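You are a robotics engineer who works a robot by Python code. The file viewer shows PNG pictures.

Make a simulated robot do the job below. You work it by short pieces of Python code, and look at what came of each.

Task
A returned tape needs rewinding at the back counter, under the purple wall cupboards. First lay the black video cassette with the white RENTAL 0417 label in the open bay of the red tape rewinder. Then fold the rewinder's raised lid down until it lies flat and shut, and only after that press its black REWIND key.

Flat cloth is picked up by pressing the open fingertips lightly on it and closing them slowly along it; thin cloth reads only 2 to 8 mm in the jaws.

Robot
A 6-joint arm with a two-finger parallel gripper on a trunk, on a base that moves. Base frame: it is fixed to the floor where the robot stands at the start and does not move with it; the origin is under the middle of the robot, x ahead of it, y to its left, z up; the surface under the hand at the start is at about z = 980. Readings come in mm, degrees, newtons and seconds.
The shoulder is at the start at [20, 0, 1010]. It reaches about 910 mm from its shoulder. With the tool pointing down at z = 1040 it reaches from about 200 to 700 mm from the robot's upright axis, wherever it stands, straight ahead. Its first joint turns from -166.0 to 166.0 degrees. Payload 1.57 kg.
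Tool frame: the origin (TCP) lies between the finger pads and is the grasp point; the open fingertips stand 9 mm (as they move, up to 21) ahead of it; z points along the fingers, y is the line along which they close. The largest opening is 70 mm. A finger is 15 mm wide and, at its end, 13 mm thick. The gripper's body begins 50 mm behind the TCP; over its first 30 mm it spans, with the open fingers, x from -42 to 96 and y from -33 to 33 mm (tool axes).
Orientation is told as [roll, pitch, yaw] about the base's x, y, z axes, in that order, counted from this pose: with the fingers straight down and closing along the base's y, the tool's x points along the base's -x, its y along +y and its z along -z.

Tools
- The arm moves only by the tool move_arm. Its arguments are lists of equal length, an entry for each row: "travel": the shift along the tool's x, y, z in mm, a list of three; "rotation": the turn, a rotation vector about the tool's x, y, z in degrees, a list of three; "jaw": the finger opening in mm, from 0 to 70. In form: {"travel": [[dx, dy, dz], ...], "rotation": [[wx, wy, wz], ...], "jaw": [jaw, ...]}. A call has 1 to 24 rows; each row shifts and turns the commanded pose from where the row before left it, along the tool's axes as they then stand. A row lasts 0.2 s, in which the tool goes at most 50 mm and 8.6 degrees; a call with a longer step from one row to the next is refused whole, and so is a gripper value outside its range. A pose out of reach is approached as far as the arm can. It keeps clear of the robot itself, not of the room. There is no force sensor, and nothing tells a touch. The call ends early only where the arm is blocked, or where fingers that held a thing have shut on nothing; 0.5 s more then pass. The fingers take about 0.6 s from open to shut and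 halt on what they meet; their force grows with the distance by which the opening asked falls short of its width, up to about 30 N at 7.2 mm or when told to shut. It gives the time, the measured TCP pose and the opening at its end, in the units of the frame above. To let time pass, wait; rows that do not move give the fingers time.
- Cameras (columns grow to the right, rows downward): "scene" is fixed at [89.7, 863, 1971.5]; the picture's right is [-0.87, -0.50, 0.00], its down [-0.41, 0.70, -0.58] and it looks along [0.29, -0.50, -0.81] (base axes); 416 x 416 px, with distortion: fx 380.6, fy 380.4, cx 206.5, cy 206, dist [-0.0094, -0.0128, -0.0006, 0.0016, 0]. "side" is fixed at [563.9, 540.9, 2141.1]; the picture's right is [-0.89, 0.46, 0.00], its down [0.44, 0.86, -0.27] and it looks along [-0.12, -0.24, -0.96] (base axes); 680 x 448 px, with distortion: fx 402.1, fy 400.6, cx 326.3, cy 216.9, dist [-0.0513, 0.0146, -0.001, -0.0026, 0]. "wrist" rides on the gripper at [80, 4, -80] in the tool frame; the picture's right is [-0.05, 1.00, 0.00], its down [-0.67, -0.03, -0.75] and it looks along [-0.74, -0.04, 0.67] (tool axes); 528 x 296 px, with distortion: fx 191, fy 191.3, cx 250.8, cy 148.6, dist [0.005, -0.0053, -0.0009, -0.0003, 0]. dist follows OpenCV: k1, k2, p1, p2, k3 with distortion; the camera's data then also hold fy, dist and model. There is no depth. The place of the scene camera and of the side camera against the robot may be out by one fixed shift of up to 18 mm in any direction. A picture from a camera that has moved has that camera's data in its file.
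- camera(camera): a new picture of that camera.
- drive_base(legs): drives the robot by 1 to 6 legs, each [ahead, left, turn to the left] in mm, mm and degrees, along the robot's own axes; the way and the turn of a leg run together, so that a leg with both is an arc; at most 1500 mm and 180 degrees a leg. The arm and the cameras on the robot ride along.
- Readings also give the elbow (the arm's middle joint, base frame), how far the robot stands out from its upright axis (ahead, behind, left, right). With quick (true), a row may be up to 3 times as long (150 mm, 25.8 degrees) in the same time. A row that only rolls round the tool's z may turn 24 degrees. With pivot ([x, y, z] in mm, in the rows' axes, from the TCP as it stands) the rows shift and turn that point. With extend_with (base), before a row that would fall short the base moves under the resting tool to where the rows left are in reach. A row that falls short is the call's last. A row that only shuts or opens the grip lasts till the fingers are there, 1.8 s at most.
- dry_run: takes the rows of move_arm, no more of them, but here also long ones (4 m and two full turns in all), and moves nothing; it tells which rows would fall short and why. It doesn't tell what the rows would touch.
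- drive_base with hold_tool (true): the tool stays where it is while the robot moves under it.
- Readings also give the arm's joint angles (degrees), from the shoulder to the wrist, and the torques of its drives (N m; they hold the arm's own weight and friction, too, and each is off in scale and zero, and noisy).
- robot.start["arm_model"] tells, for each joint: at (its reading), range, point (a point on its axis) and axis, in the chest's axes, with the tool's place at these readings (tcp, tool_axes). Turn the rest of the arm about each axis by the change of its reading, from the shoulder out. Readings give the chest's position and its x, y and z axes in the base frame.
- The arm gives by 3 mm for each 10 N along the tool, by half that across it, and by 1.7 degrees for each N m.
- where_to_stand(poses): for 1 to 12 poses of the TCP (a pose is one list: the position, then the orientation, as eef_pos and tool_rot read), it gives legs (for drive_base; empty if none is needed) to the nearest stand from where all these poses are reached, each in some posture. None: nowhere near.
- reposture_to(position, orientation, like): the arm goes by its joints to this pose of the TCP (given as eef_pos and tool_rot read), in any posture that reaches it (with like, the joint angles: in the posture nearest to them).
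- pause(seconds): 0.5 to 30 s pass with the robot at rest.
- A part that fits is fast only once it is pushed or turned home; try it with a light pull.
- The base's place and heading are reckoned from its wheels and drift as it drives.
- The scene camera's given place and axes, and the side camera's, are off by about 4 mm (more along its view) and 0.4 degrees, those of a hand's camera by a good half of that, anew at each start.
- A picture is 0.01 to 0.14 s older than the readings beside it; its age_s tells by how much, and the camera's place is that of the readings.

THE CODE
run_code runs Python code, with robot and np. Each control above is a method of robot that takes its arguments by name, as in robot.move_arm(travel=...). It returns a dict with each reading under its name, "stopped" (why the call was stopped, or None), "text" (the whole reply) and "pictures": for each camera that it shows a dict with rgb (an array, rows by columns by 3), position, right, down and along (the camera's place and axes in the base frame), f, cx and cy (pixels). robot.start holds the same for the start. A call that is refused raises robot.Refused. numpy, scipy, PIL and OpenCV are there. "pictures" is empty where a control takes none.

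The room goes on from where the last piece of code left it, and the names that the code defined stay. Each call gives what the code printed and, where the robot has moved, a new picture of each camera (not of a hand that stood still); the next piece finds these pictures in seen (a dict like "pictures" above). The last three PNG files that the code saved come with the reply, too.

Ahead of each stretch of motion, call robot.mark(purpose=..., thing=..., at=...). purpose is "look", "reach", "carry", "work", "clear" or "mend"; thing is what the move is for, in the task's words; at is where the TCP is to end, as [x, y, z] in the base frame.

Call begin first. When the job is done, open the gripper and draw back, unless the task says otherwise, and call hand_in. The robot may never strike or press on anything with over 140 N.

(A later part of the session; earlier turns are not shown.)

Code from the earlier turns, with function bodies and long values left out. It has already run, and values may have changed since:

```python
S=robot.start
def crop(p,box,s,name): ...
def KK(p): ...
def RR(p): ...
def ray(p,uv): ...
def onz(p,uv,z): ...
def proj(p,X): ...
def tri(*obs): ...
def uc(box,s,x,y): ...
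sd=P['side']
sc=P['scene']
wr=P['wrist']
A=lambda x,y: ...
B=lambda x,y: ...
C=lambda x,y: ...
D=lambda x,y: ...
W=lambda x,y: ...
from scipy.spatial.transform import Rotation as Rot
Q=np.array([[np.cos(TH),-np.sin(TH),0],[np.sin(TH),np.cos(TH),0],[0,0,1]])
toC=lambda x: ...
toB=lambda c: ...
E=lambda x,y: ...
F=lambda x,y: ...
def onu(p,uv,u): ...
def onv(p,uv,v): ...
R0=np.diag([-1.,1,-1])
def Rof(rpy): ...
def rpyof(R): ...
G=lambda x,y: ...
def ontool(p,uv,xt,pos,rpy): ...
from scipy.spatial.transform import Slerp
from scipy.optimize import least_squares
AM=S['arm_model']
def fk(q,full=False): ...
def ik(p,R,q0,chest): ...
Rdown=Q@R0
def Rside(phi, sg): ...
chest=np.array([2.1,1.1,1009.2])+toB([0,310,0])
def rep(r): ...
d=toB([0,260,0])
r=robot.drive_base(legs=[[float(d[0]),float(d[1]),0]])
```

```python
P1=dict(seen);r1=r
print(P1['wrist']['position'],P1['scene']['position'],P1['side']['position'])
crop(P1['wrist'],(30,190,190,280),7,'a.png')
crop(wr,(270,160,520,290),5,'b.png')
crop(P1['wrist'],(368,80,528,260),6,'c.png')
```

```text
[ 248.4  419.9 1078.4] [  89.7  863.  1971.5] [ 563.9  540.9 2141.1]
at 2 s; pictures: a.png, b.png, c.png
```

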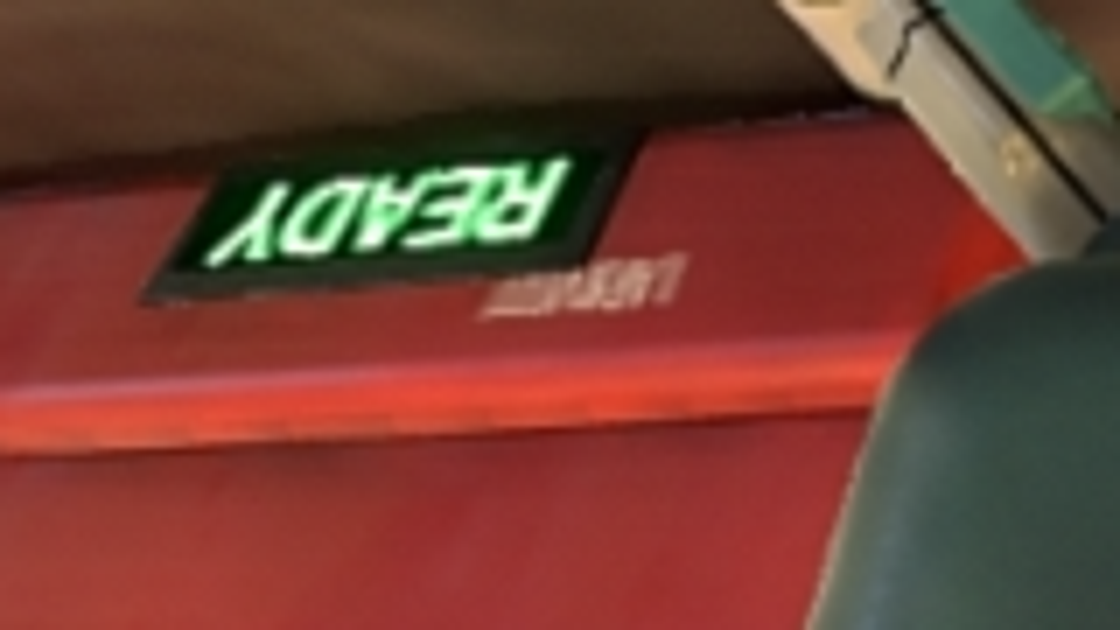

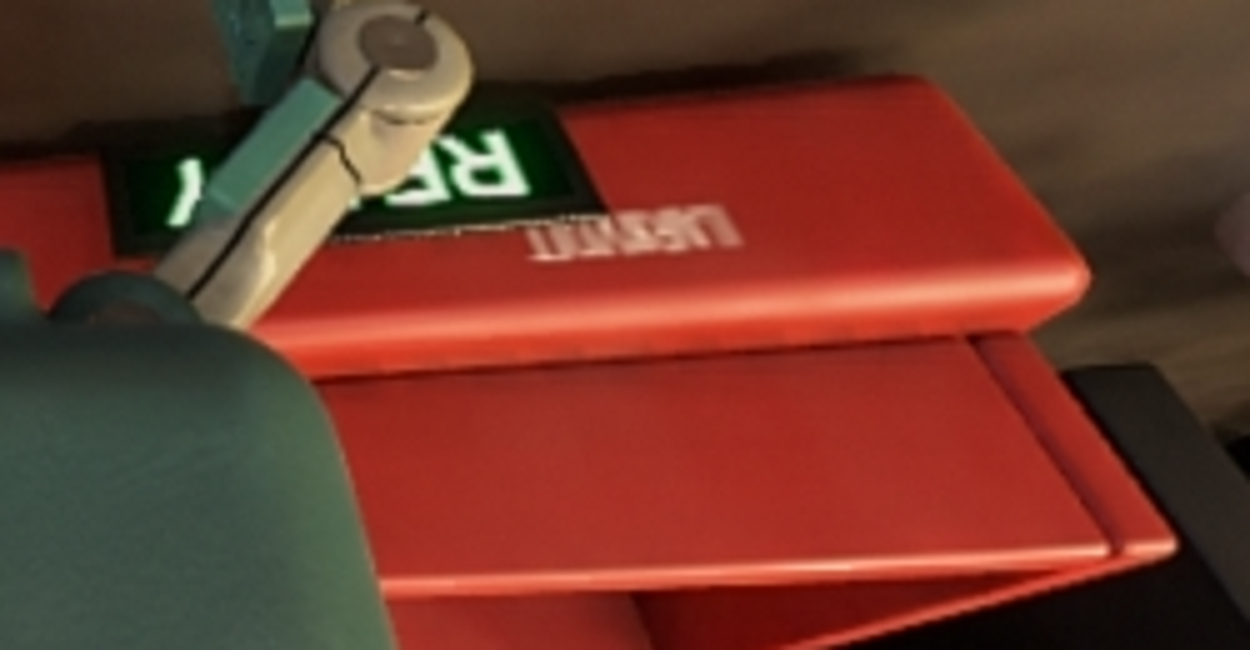

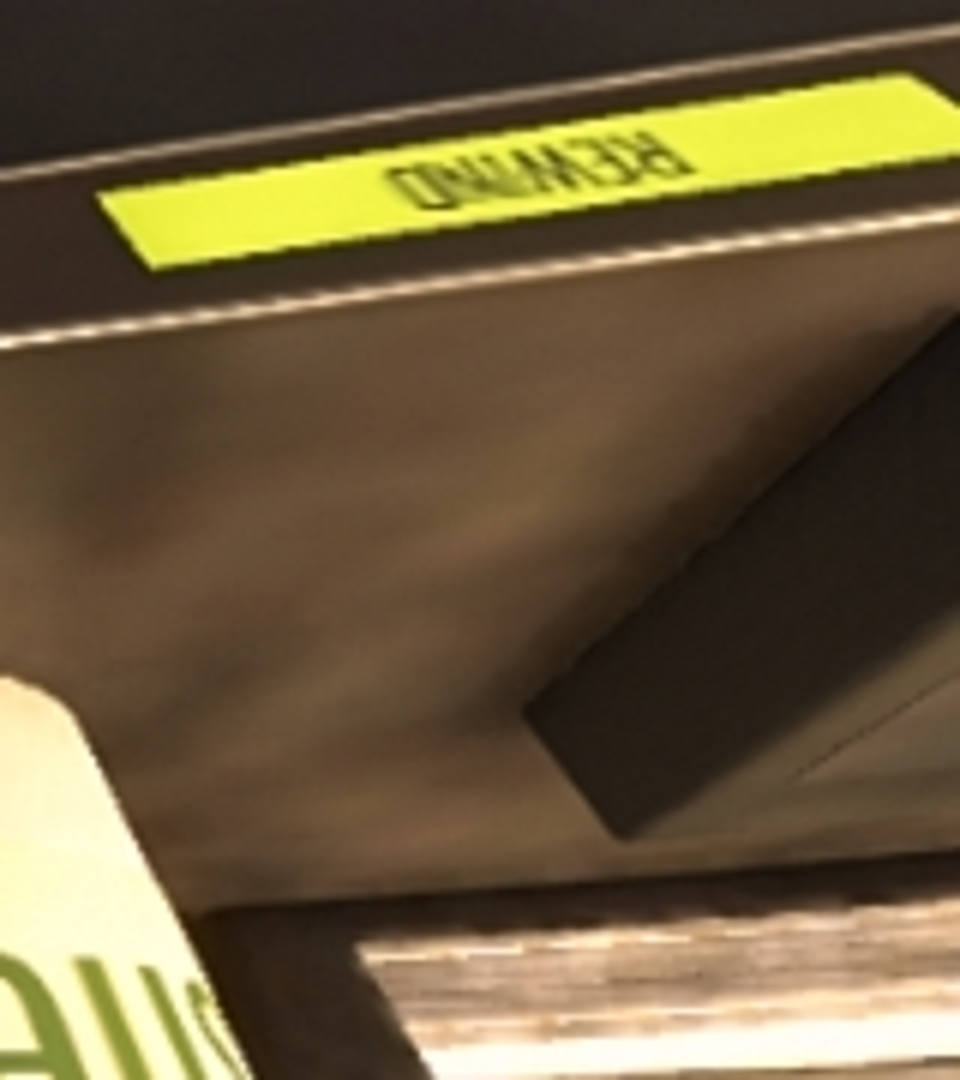

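```python
w1=P1['wrist']
a=lambda x,y:(w1,uc((30,190),7,x,y)); b=lambda x,y:(wr,uc((270,160),5,x,y)); c=lambda x,y:(w1,uc((368,80),6,x,y))
for k,v in {'Rtop':(a(532,236),b(529,192)),'Rbot':(a(567,158),b(496,130)),'Ytop':(a(213,264),b(175,224)),'disp':(a(138,305),b(115,258)),'disp2':(a(583,266),b(610,212)),'L':(a(675,302),b(744,246))}.items():
    x,e=tri(*v);print(k,toC(x),np.round(e,1))
for z in (976,980,984):
    print(z,'edge',toC(onz(*c(0,344),z)),toC(onz(*c(959,214),z)),'cass BR',toC(onz(*c(524,712),z)),toC(onz(*c(622,840),z+25)))
def ease(s): return s*s*(3-2*s)
def rows(poses,start):
    p,R=start;T=[];Wr=[];J=[]
    for (p1,R1,j) in poses:
        T.append((R.T@(np.array(p1)-p)).tolist());Wr.append(Rot.from_matrix(R.T@R1).as_rotvec(degrees=True).tolist());J.append(float(j));p,R=np.array(p1),R1
    return dict(travel=T,rotation=Wr,jaw=J)
def bez(ps,s):
    ps=[np.array(p,float) for p in ps]
    while len(ps)>1: ps=[a*(1-s)+b*s for a,b in zip(ps[:-1],ps[1:])]
    return ps[0]
def path(start,ctrl,R1,j0,j1,n):
    sl=Slerp([0,1],Rot.from_matrix([start[1],R1]));out=[]
    for s in ease(np.arange(1,n+1)/n):
        out.append((bez([start[0]]+[toB(c) for c in ctrl],s),sl(s).as_matrix(),j0+(j1-j0)*s))
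    return out
def meas(r): return (np.array(r['eef_pos']),Rof(r['tool_rot']))
def chk(poses,start):
    rw=rows(poses,start);print('max step',max(np.linalg.norm(rw['travel'],axis=1)).round(1),max(np.linalg.norm(rw['rotation'],axis=1)).round(1));print(robot.dry_run(**rw)['text']);return rw
cmd=meas(r)
ps=path(cmd,[[410,600,1070],[548,657,1032]],Rdown,70,70,14)
rw=chk(ps,cmd)
```

```text
Rtop [ 470.1  193.6 1004.5] [0.6 0.6]
Rbot [469.9 192.9 992.9] [0.6 0.6]
Ytop [ 470.4  136.9 1004.7] [0.8 0.8]
disp [ 471.3  125.9 1009.6] [1. 1.]
disp2 [ 470.8  204.1 1009. ] [0.9 0.9]
L [ 472.3  220.7 1015. ] [0.4 0.4]
976 edge [424.2 443.1 976. ] [423.9 545.1 976. ] cass BR [546.5 562.9 976. ] [ 544.6  561.5 1001. ]
980 edge [419.6 440.5 980. ] [419.4 538.6 980. ] cass BR [537.2 555.6 980. ] [ 532.4  552.  1005. ]
984 edge [415.1 438.  984. ] [414.9 532.1 984. ] cass BR [527.9 548.4 984. ] [ 520.2  542.5 1009. ]
max step 38.7 0.9
every row is in reach
at 2 s; pictures: scene, wrist, side
```

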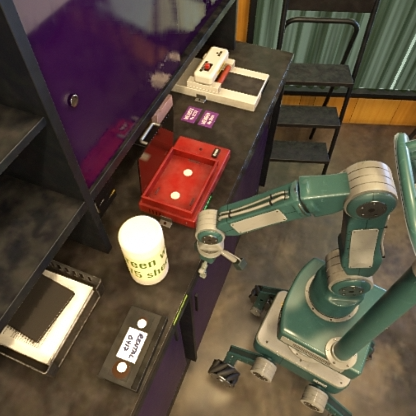

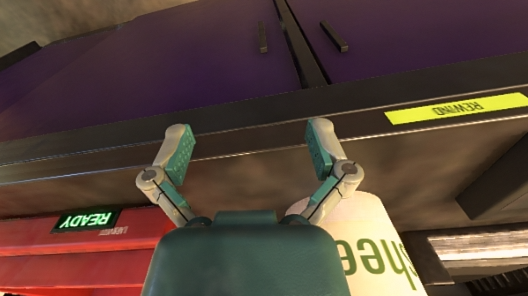

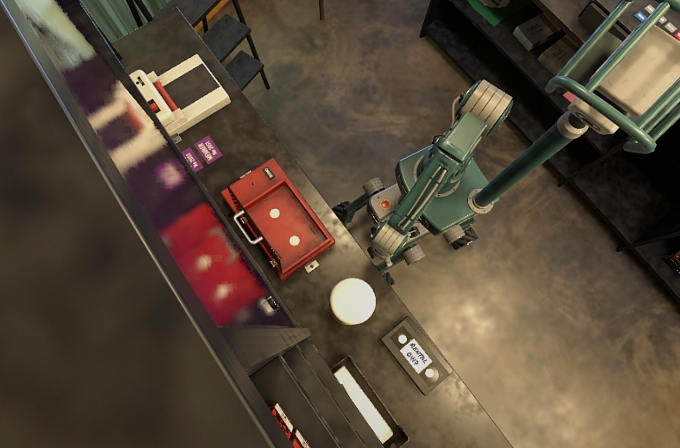

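```python
def go(poses,**kw):
    global cmd,r
    rw=rows(poses,cmd);r=robot.move_arm(**rw,**kw);cmd=(np.array(poses[-1][0]),poses[-1][1]);rep(r)
    m=meas(r);print(' err',toC(m[0]-cmd[0]),Rot.from_matrix(m[1]@cmd[1].T).as_rotvec(degrees=True))
    return r
robot.mark(purpose='reach',thing='black video cassette with the white RENTAL 0417 label',at=toB([546,648,995]).tolist())
go(path(cmd,[[410,600,1070],[546,648,1036]],Rdown,70,70,13))
```

```text
t 6.0 stopped None C [ 545.6  647.6 1037.5] rot [0.2, 0.0, 8.7] w 69.3 
 q [-45.3, 48.3, 0.0, 46.4, 0.1, 85.2, 36.6] tq [-1.0, -19.69, -0.73, -11.18, 0.05, 0.07, -0.02] base [-44.4, 252.3, 0.1]
 err [-0.4 -0.4  1.5] [0.2 0.  0.1]
at 6 s; pictures: scene, wrist, side
```

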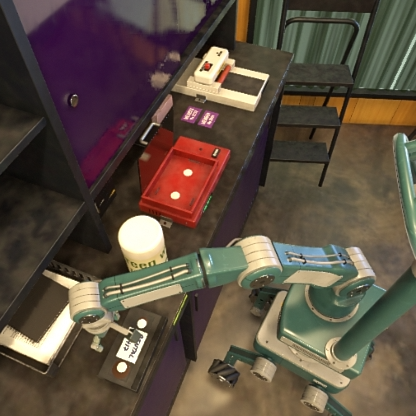

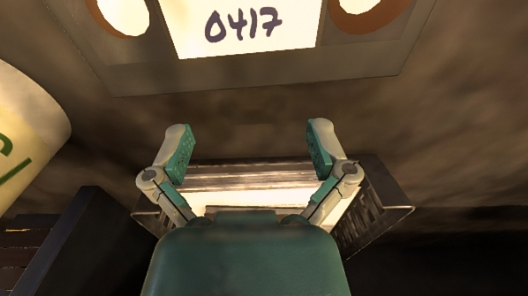

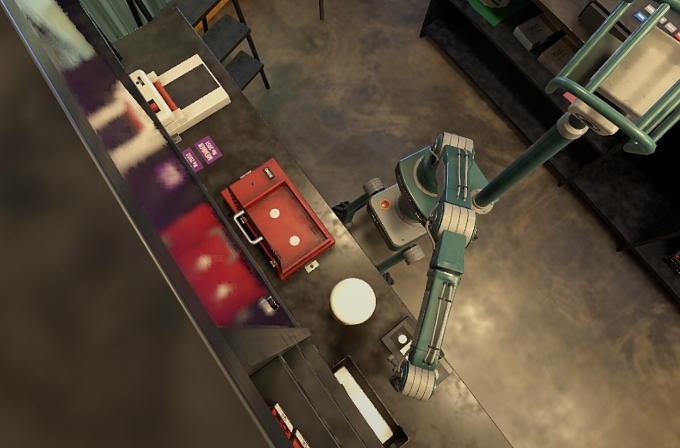

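```python
P2=dict(seen);w2=P2['wrist'];r2=r
crop(w2,(70,0,450,130),3.5,'a.png')
for z in (1003,1005,1007):
    p1=toC(onz(w2,(112,97),z));p2=toC(onz(w2,(398,74.5),z));print(z,p1,p2,np.linalg.norm(p1-p2),toC(onz(w2,(179,58.5),z)),toC(onz(w2,(314.5,47),z)))
x,e=tri((w2,(112,97)),c(622,840));print(toC(x),e)
```

```text
1003 [ 534.7  551.4 1003. ] [ 528.3  740.1 1003. ] 188.88600161098728 [ 511.5  606.  1003. ] [ 509.1  684.4 1003. ]
1005 [ 533.5  553.1 1005. ] [ 527.2  738.6 1005. ] 185.58956179229634 [ 510.6  606.8 1005. ] [ 508.4  683.8 1005. ]
1007 [ 532.3  554.8 1007. ] [ 526.1  737.  1007. ] 182.29312197360542 [ 509.8  607.6 1007. ] [ 507.6  683.2 1007. ]
[ 533.6  552.9 1004.7] [0.08976596031654116, 0.08976596031649381]
at 6 s; pictures: a.png
```

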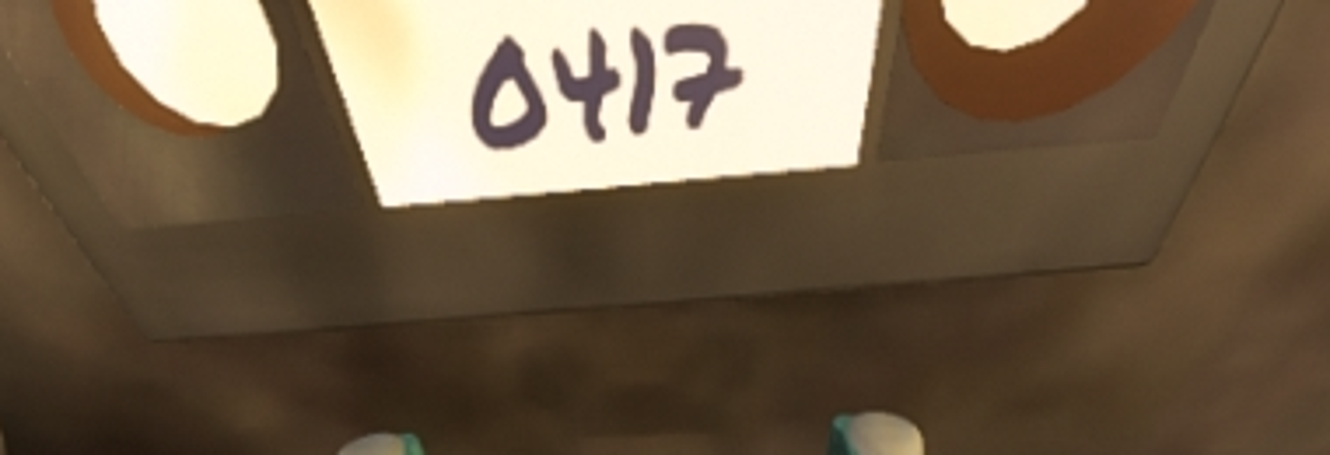

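```python
go(path(cmd,[[545,647,995]],Rdown,70,70,4))
robot.mark(purpose='work',thing='black video cassette with the white RENTAL 0417 label',at=toB([492,647,995]).tolist())
go(path(cmd,[[492,647,995]],Rdown,70,70,9))
```

```text
t 7.2 stopped None C [544.1 645.8 996.1] rot [0.1, 0.1, 8.7] w 69.3 
 q [-45.3, 48.2, 0.0, 53.1, 0.1, 78.5, 36.7] tq [-0.62, -20.28, -0.69, -10.94, 0.06, -0.06, -0.06] base [-44.5, 252.3, 0.1]
 err [-0.9 -1.2  1.1] [0.1 0.1 0.1]
t 9.2 stopped None C [489.9 647.8 997.7] rot [0.2, 0.0, 8.7] w 69.3 
 q [-48.4, 39.6, 0.0, 68.3, 0.1, 72.0, 39.7] tq [-1.14, -18.23, -0.8, -10.67, 0.11, 0.02, -0.02] base [-44.5, 252.3, 0.1]
 err [-2.1  0.8  2.7] [0.2 0.  0.1]
at 9 s; pictures: scene, wrist, side
```

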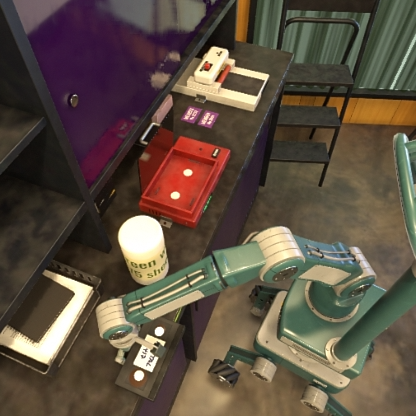

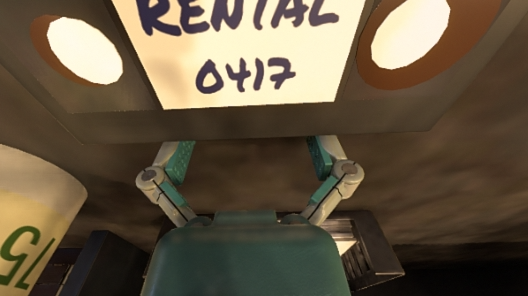

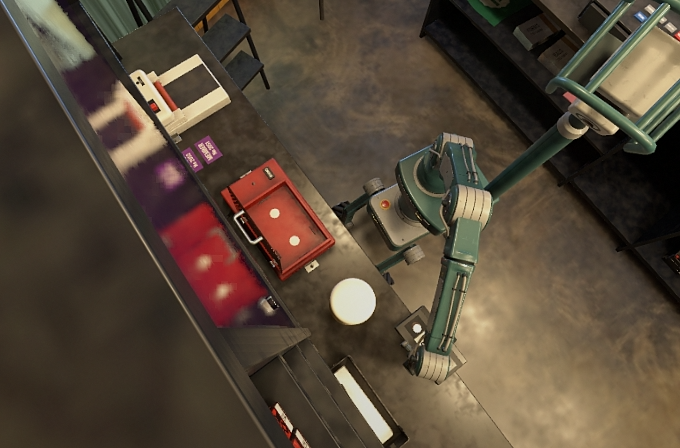

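```python
P3=dict(seen);w3=P3['wrist']
print(toC(onz(w3,(85,143),1004.7)),toC(onz(w3,(431,130),1004.7)))
def adv(w):
    # finger advance as the jaw closes (link from (18,-55) to knuckle)
    L=36.5;f=lambda w:np.sqrt(L*L-(w/2+9.5-17.5)**2);return f(w)-f(70)
print([ (w,round(9+adv(w),1)) for w in (70,60,50,40,25,10,0)])
def hand(w):
    pts=[];a=adv(w)
    for sg in(1,-1):
        for x in(-7.5,7.5):
            for z in np.linspace(9+a,-26+a,8):
                pts+= [(x,sg*w/2,z),(x,sg*(w/2+13),z)]
        kn=np.array([w/2+9.5,-30+a]);bs=np.array([17.5,-54.5])
        for x in(-10,10):
            for s in np.linspace(0,1,7):
                c_=kn*(1-s)+bs*s
                for t in np.linspace(0,2*np.pi,12,endpoint=False): pts.append((x,sg*(c_[0]+7.5*np.cos(t)),c_[1]+7.5*np.sin(t)))
    for x in np.linspace(-42,42,4):
        for y in(-33,0,33):
            for z in(-50,-60,-70,-80): pts.append((x,y,z))
    for y in(-22,26):
        for z in(-60,-105):
            for x in (65,105): pts.append((x,y,z))
    for z in np.linspace(-85,-225,12):
        for t in np.linspace(0,2*np.pi,12,endpoint=False):
            rr=44 if z>-150 else 58; pts.append((rr*np.cos(t),rr*np.sin(t),z))
    return np.array(pts)
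def boxd(P_,lo,hi):
    d=np.maximum(np.array(lo)-P_,P_-np.array(hi));return (np.linalg.norm(np.maximum(d,0),axis=1)+np.minimum(d.max(1),0)).min()
def handC(p,R,w): return toC(hand(w)@R.T+p)
ps=[];n=24;Rg=Rside(0,-1);sl=Slerp([0,1],Rot.from_matrix([Rdown,Rg]))
def trap(s,a=.25):
    s=np.clip(s,0,1);v=1/(1-a)
    return np.where(s<a,v*s*s/(2*a),np.where(s>1-a,1-v*(1-s)**2/(2*a),v*(s-a/2)))
for i in range(1,n+1):
    s=float(trap(i/n,.2))
    p=bez([[492,647,995],[512,647,1105],[400,647,1125],[285,647,1070],[300,647,992],[340,647,992]],s)
    ps.append((toB(p),sl(float(trap((i-3)/20,.2))).as_matrix(),70-14*float(trap((i-12)/10))))
for p,R,w in ps:
    H=handC(p,R,w);print(toC(p),round(w),'cass %.0f counter %.0f'%(boxd(H,[379,553,980],[482.5,741,1005]),boxd(H,[419,-500,0],[900,1500,980])))
rw=chk(ps,cmd)
```

```text
[ 483.   554.3 1004.7] [ 483.3  740.3 1004.7]
[(70, np.float64(9.0)), (60, np.float64(13.6)), (50, np.float64(16.7)), (40, np.float64(18.9)), (25, np.float64(20.7)), (10, np.float64(20.8)), (0, np.float64(20.1))]
[492.5 647.  998. ] 70 cass 3 counter 9
[ 493.6  647.  1006.5] 70 cass 4 counter 18
[ 493.9  647.  1019.7] 70 cass 7 counter 31
[ 491.6  647.  1036.1] 70 cass 22 counter 47
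[ 484.5  647.  1053.4] 70 cass 37 counter 62
[ 472.8  647.  1067.7] 70 cass 49 counter 74
[ 457.8  647.  1077.8] 70 cass 55 counter 80
[ 440.5  647.  1083.9] 70 cass 57 counter 82
[ 421.9  647.  1086.4] 70 cass 55 counter 81
[ 402.9  647.  1085.7] 70 cass 51 counter 82
[ 384.3  647.  1081.9] 70 cass 44 counter 83
[ 366.9  647.  1075.7] 70 cass 42 counter 85
[ 351.4  647.  1067.4] 70 cass 42 counter 89
[ 338.3  647.  1057.5] 69 cass 47 counter 93
[ 328.   647.  1046.5] 67 cass 50 counter 96
[ 320.9  647.  1035. ] 65 cass 54 counter 97
[ 317.1  647.  1023.7] 63 cass 56 counter 97
[ 316.8  647.  1013.1] 61 cass 54 counter 94
[ 319.7  647.  1003.9] 59 cass 48 counter 89
[325.1 647.  997.2] 57 cass 42 counter 81
[330.9 647.  993.7] 56 cass 36 counter 74
[335.8 647.  992.4] 56 cass 32 counter 68
[338.9 647.  992. ] 56 cass 29 counter 65
[340. 647. 992.] 56 cass 28 counter 64
max step 19.0 7.5
every row is in reach
at 9 s; pictures: scene, wrist, side
```

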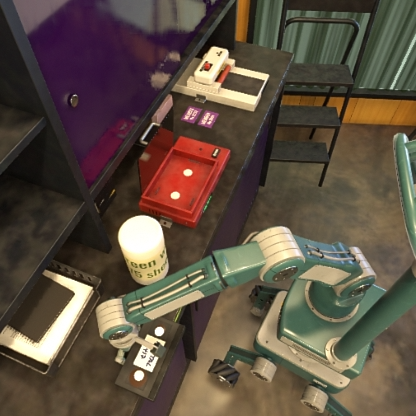

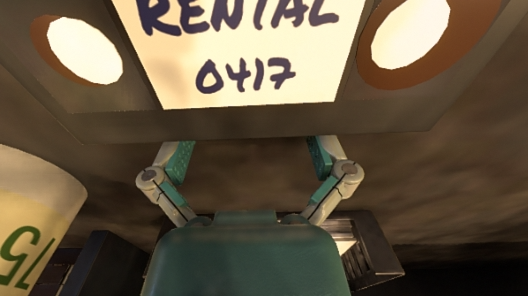

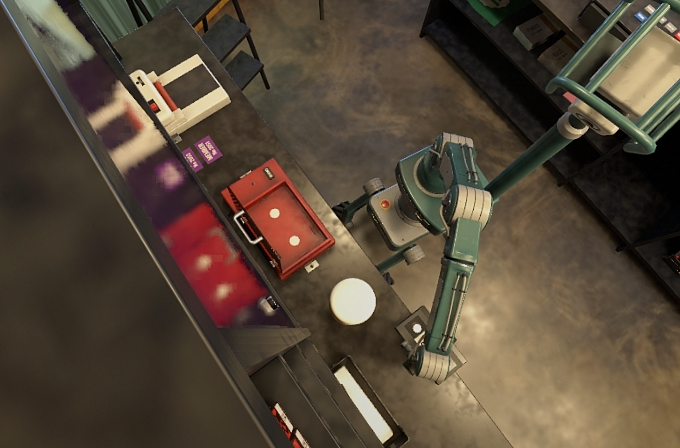

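```python
ps=[];n=23
for i in range(1,n+1):
    s=float(trap(i/n,.2))
    p=bez([[492,647,995],[512,647,1090],[420,647,1110],[322,647,1075],[338,647,1005],[352,647,992]],s)
    ps.append((toB(p),sl(float(trap((i-3)/19,.2))).as_matrix(),70-14*float(trap((i-14)/4,.01))))
cl=[(round(boxd(handC(*x),[379,553,980],[483,741,1005])),round(boxd(handC(*x),[419,-500,0],[900,1500,980]))) for x in ps]
print(cl);rw=chk(ps,cmd)
if min(c_[0] for c_ in cl[3:])>12:
    robot.mark(purpose='reach',thing='black video cassette with the white RENTAL 0417 label',at=toB([392,647,992]).tolist())
    go(ps)
```

```text
[(2, 9), (3, 17), (6, 29), (19, 44), (33, 58), (43, 68), (47, 72), (48, 73), (46, 71), (42, 70), (34, 69), (27, 68), (23, 69), (24, 71), (25, 71), (26, 69), (26, 66), (23, 63), (21, 60), (20, 56), (20, 54), (20, 52), (19, 52)]
max step 17.1 7.9
every row is in reach
t 14.7 stopped None C [350.2 647.6 994. ] rot [-89.7, 0.0, 98.7] w 55.8 
 q [-78.8, 31.5, 0.0, 121.8, -107.7, 81.0, 64.8] tq [-0.64, -13.6, -0.6, -7.13, -0.69, 1.86, -0.03] base [-44.5, 252.3, 0.1]
 err [-1.8  0.6  2. ] [-0.   0.3  0.1]
at 15 s; pictures: scene, wrist, side
```

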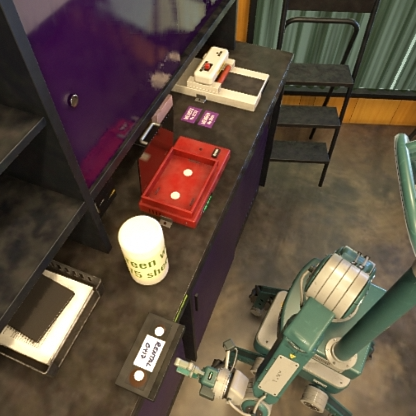

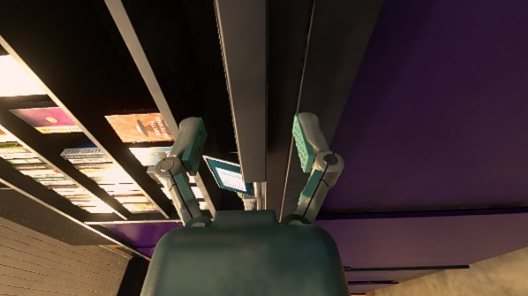

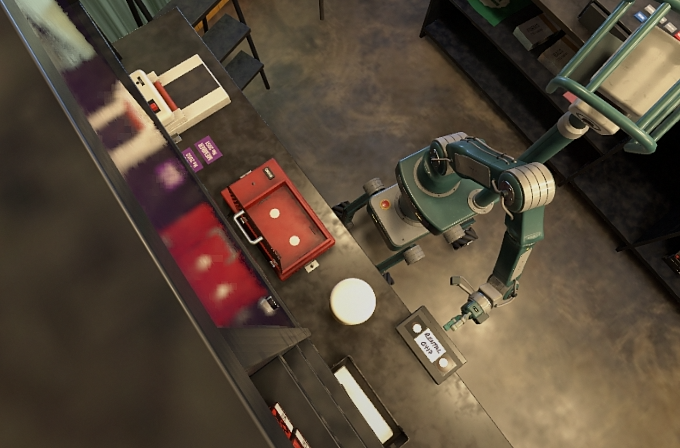

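```python
P4=dict(seen);w4=P4['wrist'];r4=r
im=np.clip((w4['rgb']/255.)**.6*255,0,255).astype('uint8')
crop({'rgb':im},(170,0,390,220),5,'a.png')
crop(P4['side'],(380,260,510,390),7,'b.png')
for uv in [(217,0),(266,0),(243,181),(266,181)]: print(onu(w4,uv,380))
print(onu(w4,(313,0),419.5),onu(w4,(284,190),419.5))
```

```text
[ 380.   586.4 1004.7]
[380.  587.6 982.2]
[ 380.   740.6 1005.7]
[380.  742.2 981.2]
[419.5 596.6 950.4] [419.5 833.  950.4]
at 15 s; pictures: a.png, b.png
```

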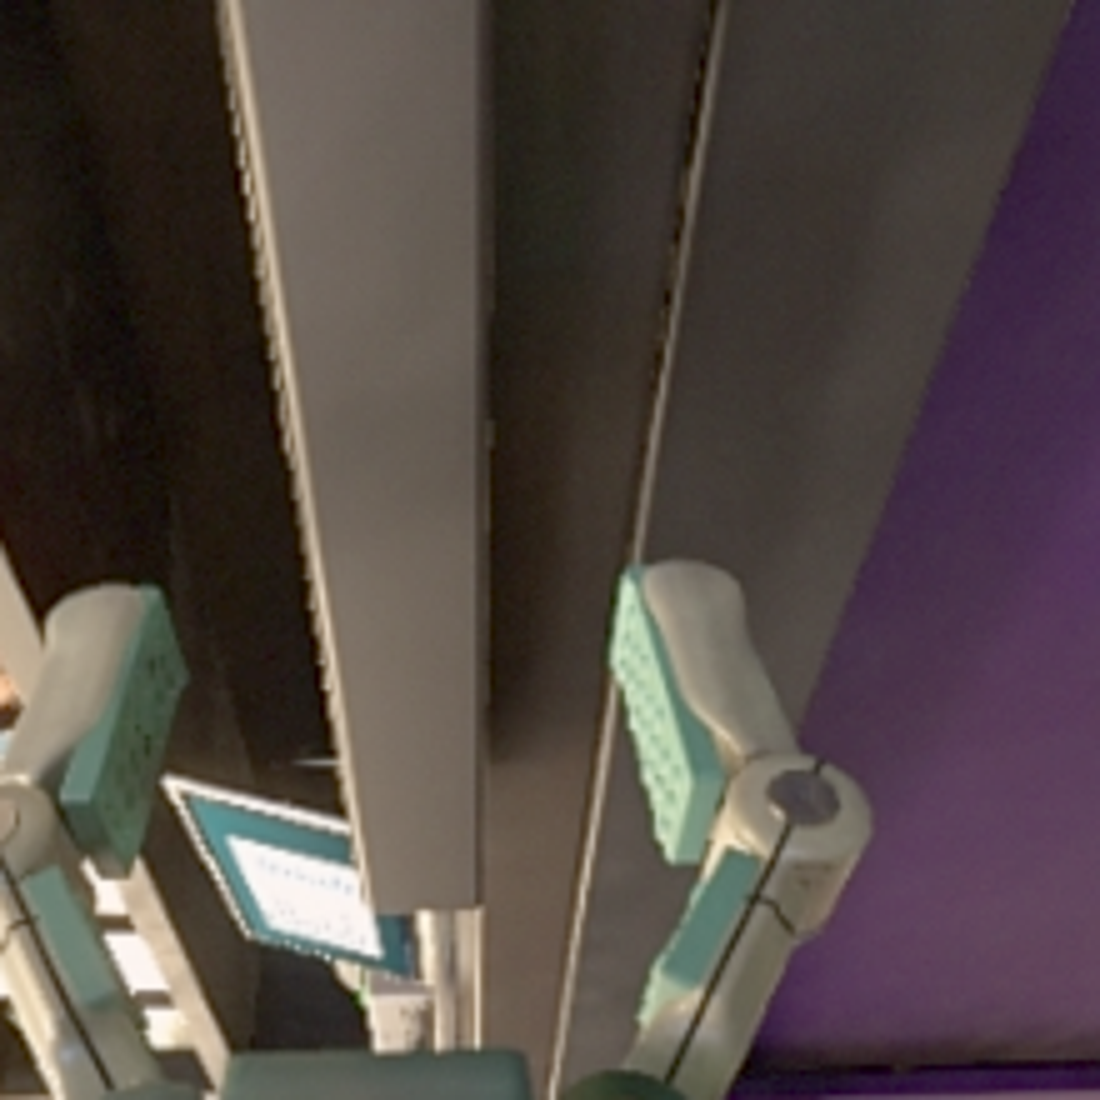

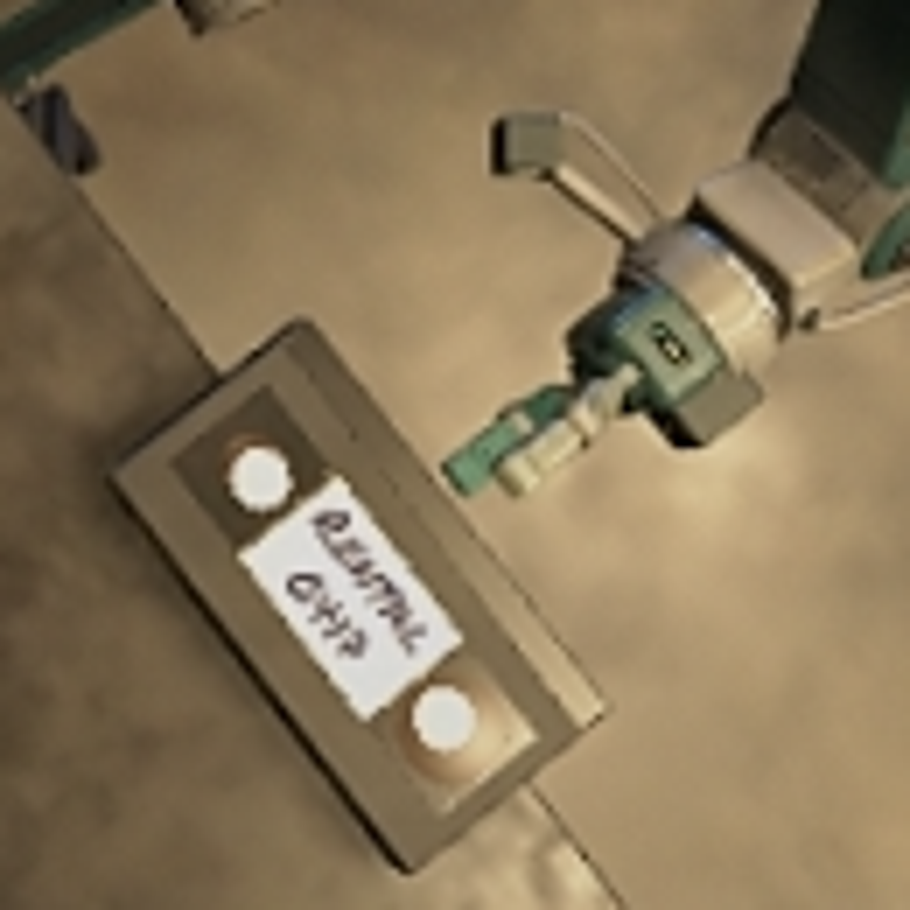

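```python
robot.mark(purpose='reach',thing='black video cassette with the white RENTAL 0417 label',at=toB([392,647,991]).tolist())
ps=path(cmd,[[392,647,991]],Rg,56,56,5)
pe=ps[-1][0]
ps+=[(pe,Rg,j) for j in (44,34,26,18,0)]
go(ps)
```

```text
t 18.2 stopped None C [389.5 648.1 991.9] rot [-89.9, 0.1, 98.6] w 25.3 
 q [-73.9, 33.1, 0.0, 118.9, -112.1, 78.6, 64.3] tq [-0.16, -13.04, -0.69, -5.8, -0.3, 1.56, -0.04] base [-44.5, 252.4, 0.1]
 err [-2.5  1.1  0.9] [-0.1  0.1 -0. ]
at 18 s; pictures: scene, wrist, side
```

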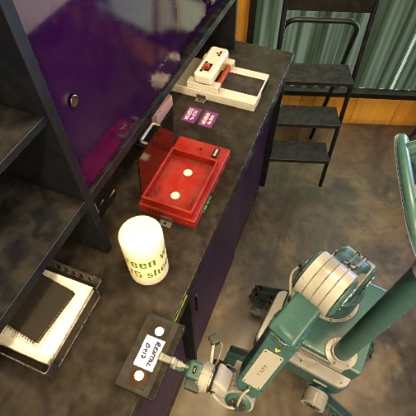

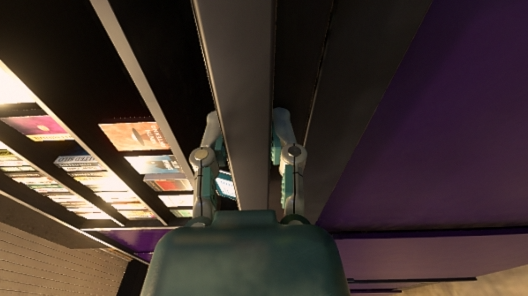

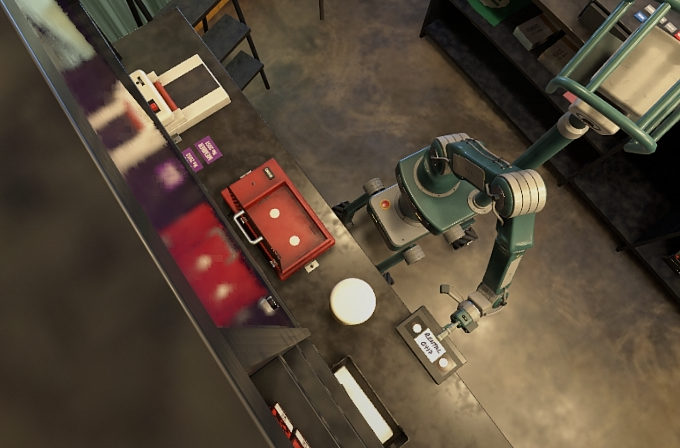

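```python
P5=dict(seen);r5=r
for bu,bv in ((0,0),(0,-50),(-20,-50),(0,-90)):
    chest=np.array([2.1,1.1,1009.2])+toB([bu,bv,0]);print('base',bu,bv);q=r['joint angles'];sg=-1
    keys=[([365+bu,647-256+bv,1130],Rside(0,sg)),([365+bu,647-256+bv,1130],Rside(0,sg)),([400,220,1140],Rside(10,sg)),([470,160,1140],Rside(22,sg)),([540,149,1110],Rside(28,sg)),([548,149,1080],Rside(28,sg)),([545,149,1060],Rside(40,sg)),([545,149,1050],Rside(65,sg)),([560,200,1240],Rside(65,sg)),([622,228,1265],Rside(65,sg)),([520,228,1170],Rside(45,sg)),([480,228,1080],Rside(20,sg)),([512,-15,1060],Rside(85,sg))]
    for (p0,Ra),(p1,Rb) in zip(keys[:-1],keys[1:]):
        sl=Slerp([0,1],Rot.from_matrix([Ra,Rb]));mn=999
        for s in np.linspace(0,1,6)[1:]:
            q,e=ik(toB(np.array(p0)*(1-s)+np.array(p1)*s),sl(s).as_matrix(),q,chest);mn=min(mn,abs(q[5]))
        print(p1,q,round(e,1),round(mn))
```

```text
base 0 0
[365, 391, 1130] [ -77.4   16.1    0.   117.3 -104.9   74.7   45.4] 0.0 75
[400, 220, 1140] [ -58.1   -6.6    0.   136.8 -110.4   53.    43.3] 0.0 53
[470, 160, 1140] [ -39.6   -6.5    0.   129.6 -103.9   29.5   28.6] 0.0 30
[540, 149, 1110] [ -32.1    4.3    0.   119.9 -100.5   21.    22.7] 0.0 21
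[548, 149, 1080] [ -31.7    7.8    0.   121.  -112.4   22.    35.3] 0.0 21
[545, 149, 1060] [-30.6   9.2   0.  116.8 -70.1  17.8  -6.2] 0.0 18
[545, 149, 1050] [-27.6  15.3   0.  101.4 -12.4  40.2 -63.2] 0.0 20
[560, 200, 1240] [-32.6  18.1   0.   66.8 -10.4  72.4 -64.9] 0.0 46
[622, 228, 1265] [-32.6  36.8   0.   32.9  -9.9  87.4 -67.6] 0.0 74
[520, 228, 1170] [-41.1   6.2   0.   99.7 -36.3  39.9 -36.4] 0.0 40
[480, 228, 1080] [ -48.2    6.5    0.   127.4 -113.1   40.7   45.1] 0.0 31
[512, -15, 1060] [ -7.2  14.8   0.   97.6   0.1  62.7 -91.4] 0.0 21
base 0 -50
[365, 341, 1130] [ -77.4   16.1    0.   117.3 -104.9   74.7   45.4] 0.0 75
[400, 220, 1140] [ -63.7   -0.6    0.   130.4 -105.7   57.    41.3] 0.0 57
[470, 160, 1140] [-46.7  -2.1   0.  125.  -98.   35.3  26.2] 0.0 35
[540, 149, 1110] [-38.6   7.5   0.  115.9 -93.6  26.3  19.2] 0.0 26
[548, 149, 1080] [ -38.1   10.9    0.   117.  -103.    26.5   29.3] 0.0 26
[545, 149, 1060] [-36.8  12.2   0.  112.8 -68.8  22.9  -3.8] 0.0 23
[545, 149, 1050] [-33.2  18.    0.   97.6 -15.1  42.5 -56.2] 0.0 24
[560, 200, 1240] [-37.6  22.5   0.   60.4 -12.2  75.3 -60.2] 0.0 49
[622, 228, 1265] [-37.   48.2   0.   12.1 -11.8  96.6 -65.4] 4.3 78
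[520, 228, 1170] [-46.3  92.2   0.  -70.  -28.9 116.4 -75.1] 0.0 110
[480, 228, 1080] [-53.8 119.5   0.  -97.3 -42.   93.9 -74.5] 0.0 94
[512, -15, 1060] [-13.3  99.6   0.  -73.2  -0.9 148.6 -86.1] 0.0 109
base -20 -50
[345, 341, 1130] [ -77.4   16.1    0.   117.3 -104.9   74.7   45.4] 0.0 75
[400, 220, 1140] [ -61.     1.2    0.   128.4 -107.7   55.    41.8] 0.0 55
[470, 160, 1140] [-44.8   0.3   0.  122.4 -99.1  33.7  26.2] 0.0 34
[540, 149, 1110] [-37.3  10.    0.  112.7 -93.   25.1  17.7] 0.0 25
[548, 149, 1080] [ -36.8   13.3    0.   113.7 -102.5   25.3   27.8] 0.0 25
[545, 149, 1060] [-35.6  14.7   0.  109.4 -66.5  22.3  -7.1] 0.0 22
[545, 149, 1050] [-32.2  20.8   0.   93.6 -14.3  43.5 -57.9] 0.0 24
[560, 200, 1240] [-36.5  26.3   0.   54.6 -11.8  77.1 -61.7] 0.0 50
[622, 228, 1265] [-36.2  48.9   0.   12.1 -11.4  93.7 -66. ] 14.8 80
[520, 228, 1170] [-44.9  13.2   0.   90.8 -37.3  43.6 -33.7] 0.0 44
[480, 228, 1080] [ -51.8   13.     0.   118.7 -107.2   42.4   40.6] 0.0 35
[512, -15, 1060] [-13.1  18.1   0.   93.   -0.5  64.  -85.3] 0.0 25
base 0 -90
[365, 301, 1130] [ -77.4   16.1    0.   117.3 -104.9   74.7   45.4] 0.0 75
[400, 220, 1140] [ -67.3    4.3    0.   124.7 -102.5   59.5   39.6] 0.0 60
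[470, 160, 1140] [-51.6   1.8   0.  120.7 -94.3  39.4  24.8] 0.0 39
[540, 149, 1110] [-43.3  10.6   0.  111.9 -89.2  30.2  17.1] 0.0 30
[548, 149, 1080] [-42.7  13.8   0.  113.  -97.   29.9  25.7] 0.0 30
[545, 149, 1060] [-41.3  15.    0.  108.9 -67.1  26.7  -2.9] 0.0 27
[545, 149, 1050] [-37.3  20.7   0.   93.7 -16.8  44.7 -51.5] 0.0 28
[560, 200, 1240] [-41.3  26.9   0.   53.6 -13.5  78.4 -57.1] 0.0 51
[622, 228, 1265] [-40.4  48.9   0.   12.1 -13.1  94.1 -62.4] 16.2 81
[520, 228, 1170] [-50.1  14.8   0.   88.7 -39.7  47.2 -28.6] 0.0 47
[480, 228, 1080] [ -57.6   15.     0.   115.9 -101.5   46.4   37.9] 0.0 40
[512, -15, 1060] [-18.   15.8   0.   96.2  -1.   63.1 -80.2] 0.0 29
at 18 s; pictures: none, as the robot has not moved
```

```python
robot.mark(purpose='carry',thing='black video cassette with the white RENTAL 0417 label',at=toB([548,149,1080]).tolist())
go(path(cmd,[[392,647,1040],[362,640,1115]],Rg,0,0,8))
```

```text
t 20.2 stopped None C [ 360.8  640.  1116.5] rot [-89.9, 0.0, 98.6] w 25.3 
 q [-77.2, 15.9, 0.0, 119.7, -105.6, 75.2, 47.7] tq [-0.6, -12.18, -0.66, -10.59, -1.49, 2.17, -0.03] base [-44.5, 252.3, 0.1]
 err [-1.2  0.   1.5] [-0.   0.1 -0. ]
at 20 s; pictures: scene, wrist, side
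```

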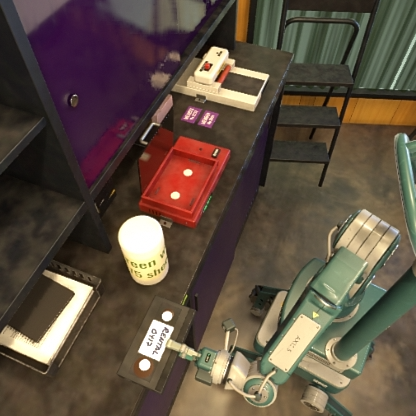

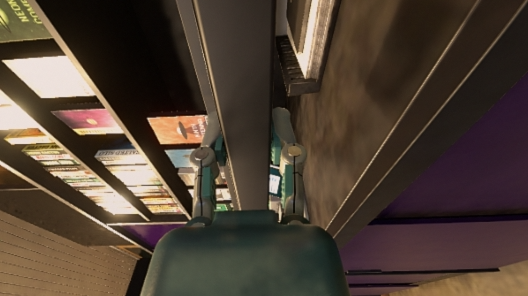

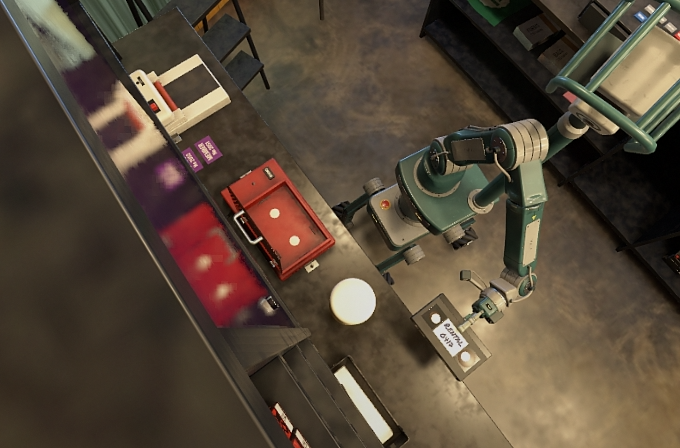

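```python
P6=dict(seen);r6=r
def gam(p,g=.6): return {'rgb':np.clip((p['rgb']/255.)**g*255,0,255).astype('uint8')}
im=np.hstack([gam(P5['wrist'])['rgb'][0:220,170:330],gam(P6['wrist'])['rgb'][0:220,170:330]])
crop({'rgb':im},(0,0,320,220),4,'a.png')
crop(P6['side'],(400,280,510,390),8,'b.png')
crop(P6['scene'],(105,290,215,400),8,'c.png')
```

```text
at 20 s; pictures: a.png, b.png, c.png
```

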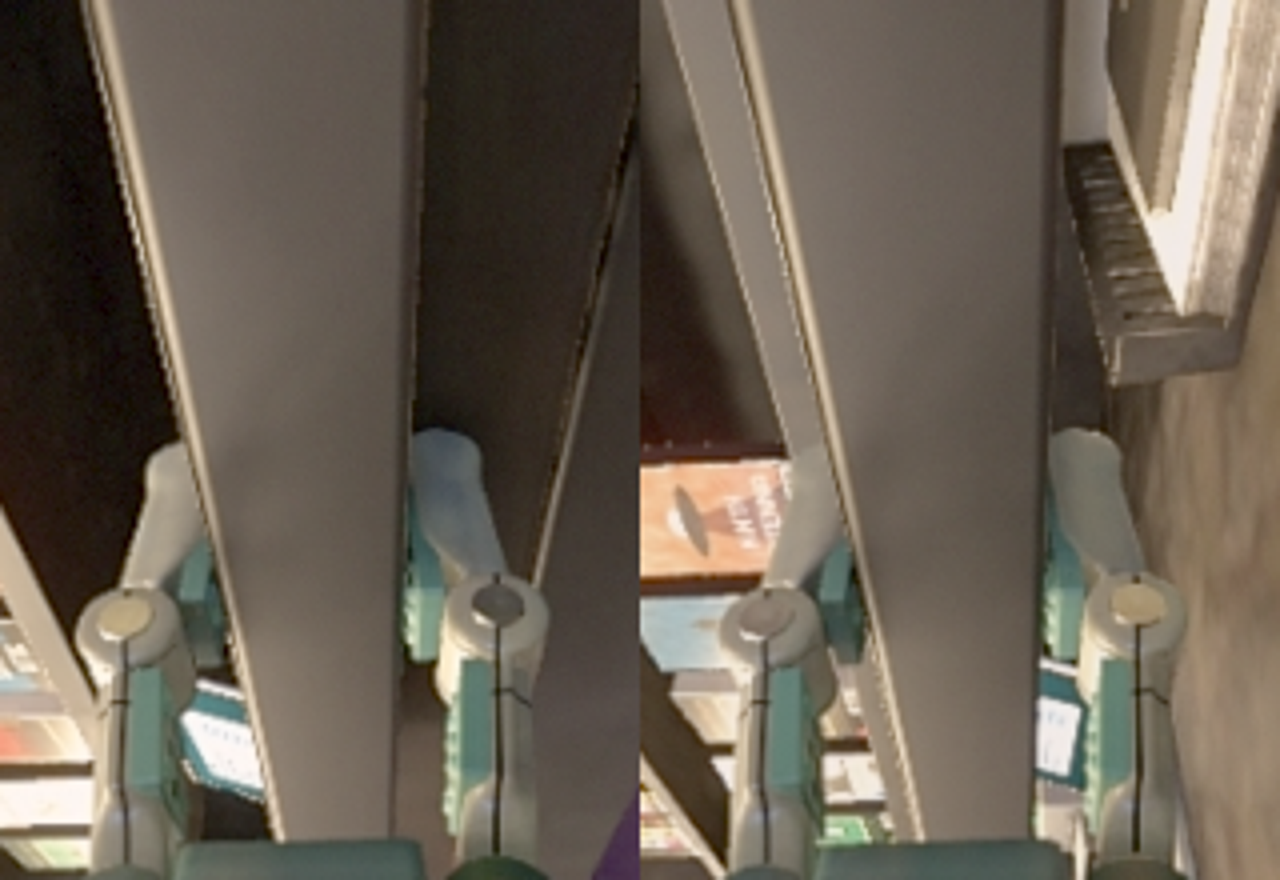

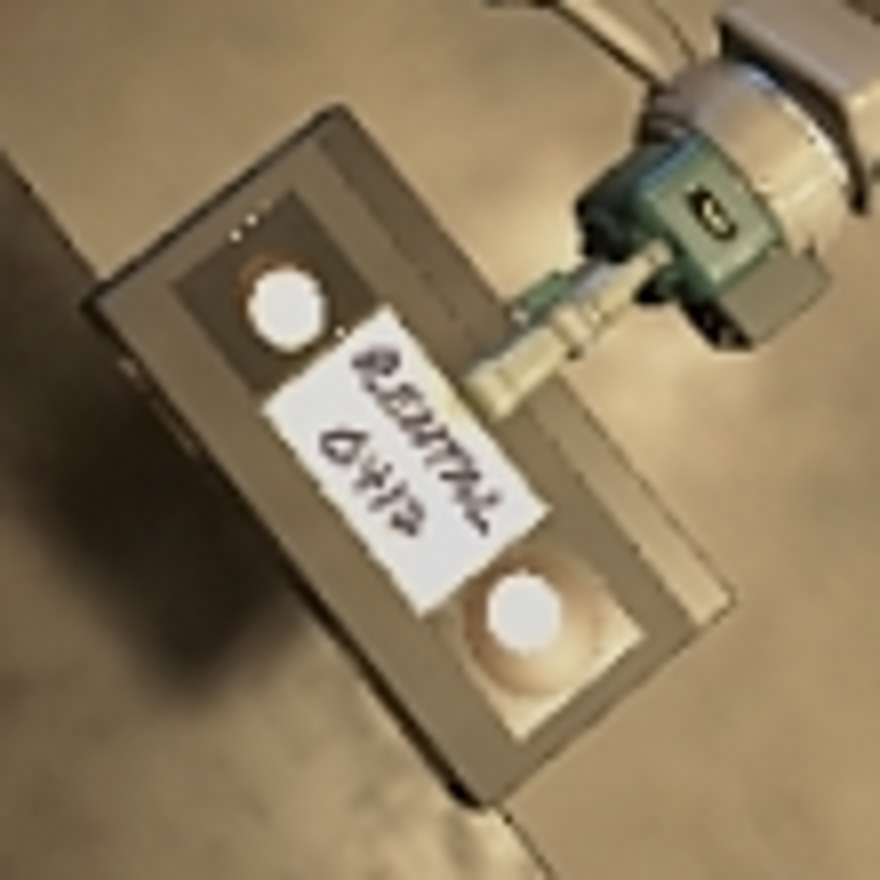

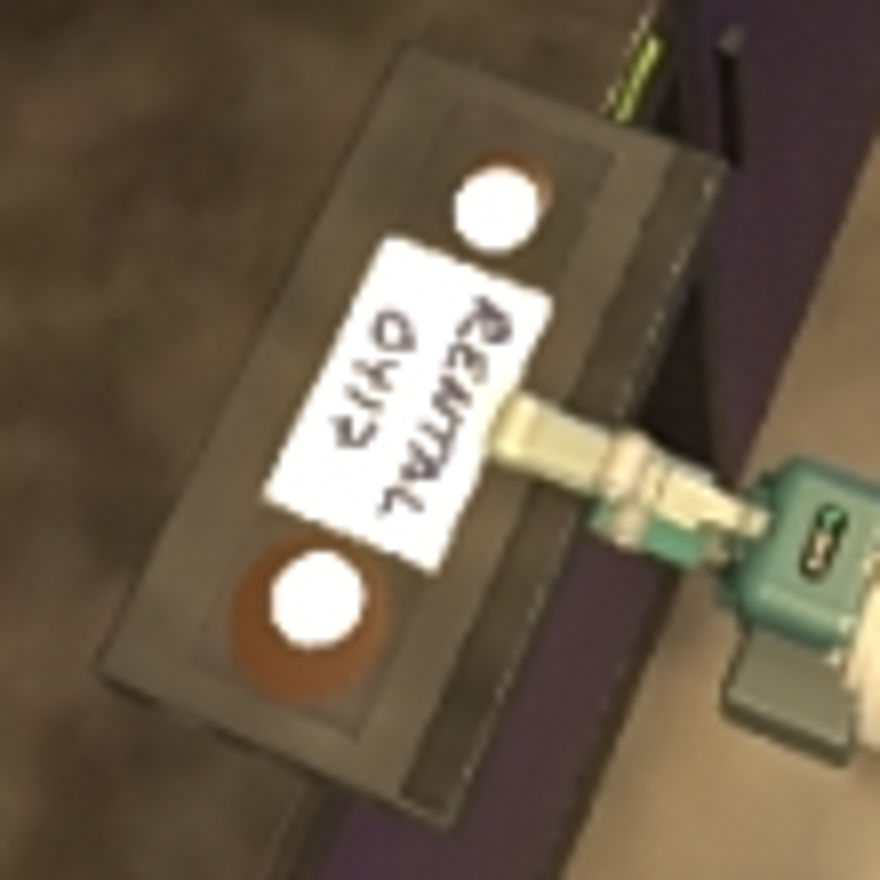

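```python
a=lambda x,y:(P6['side'],uc((400,280),8,x,y)); b=lambda x,y:(P6['scene'],uc((105,290),8,x,y))
for k,v in {'hub1':(a(287,308),b(497,209)),'hub2':(a(524,611),b(318,599)),'FR':(a(340,104),b(728,165)),'FL':(a(738,600),b(447,826)),'BL':(a(487,808),b(96,668)),'BR':(a(95,305),b(405,43))}.items():
    x,e=tri(*v);print(k,toC(x),np.round(e,1),'rel TCP',toC(x-np.array(r6['eef_pos'])))
robot.mark(purpose='carry',thing='black video cassette with the white RENTAL 0417 label',at=toB([548,149,1080]).tolist())
d=toB([0,-258,0])
r=robot.drive_base(legs=[[float(d[0]),float(d[1]),0]]);rep(r);print(r['chest position'],r['chest axes'])
```

```text
hub1 [ 409.6  593.2 1127.6] [2.1 2.1] rel TCP [ 48.9 -46.8  11.1]
hub2 [ 408.9  705.9 1128.1] [2.5 2.5] rel TCP [48.1 65.8 11.6]
FR [ 354.6  555.4 1121.9] [2.1 2.1] rel TCP [ -6.1 -84.6   5.4]
FL [ 353.9  742.9 1127.7] [2.5 2.5] rel TCP [ -6.8 102.9  11.2]
BL [ 454.7  742.5 1128.5] [2.7 2.7] rel TCP [ 93.9 102.4  12. ]
BR [ 456.4  557.3 1125.1] [1.9 1.9] rel TCP [ 95.7 -82.7   8.6]
t 22.2 stopped None C [ 359.   381.5 1116.9] rot [-89.9, 0.1, 98.7] w 24.8 
 q [-77.3, 16.2, 0.0, 119.4, -105.6, 75.3, 47.7] tq [-0.31, -12.74, -0.75, -10.28, -1.5, 2.14, -0.03] base [-1.9, -4.1, 0.3]
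[-0.8, -2.5, 1008.2] [[1.0, 0.0031, -0.0005], [-0.0031, 1.0, -0.002], [0.0005, 0.002, 1.0]]
at 22 s; pictures: scene, wrist, side
```

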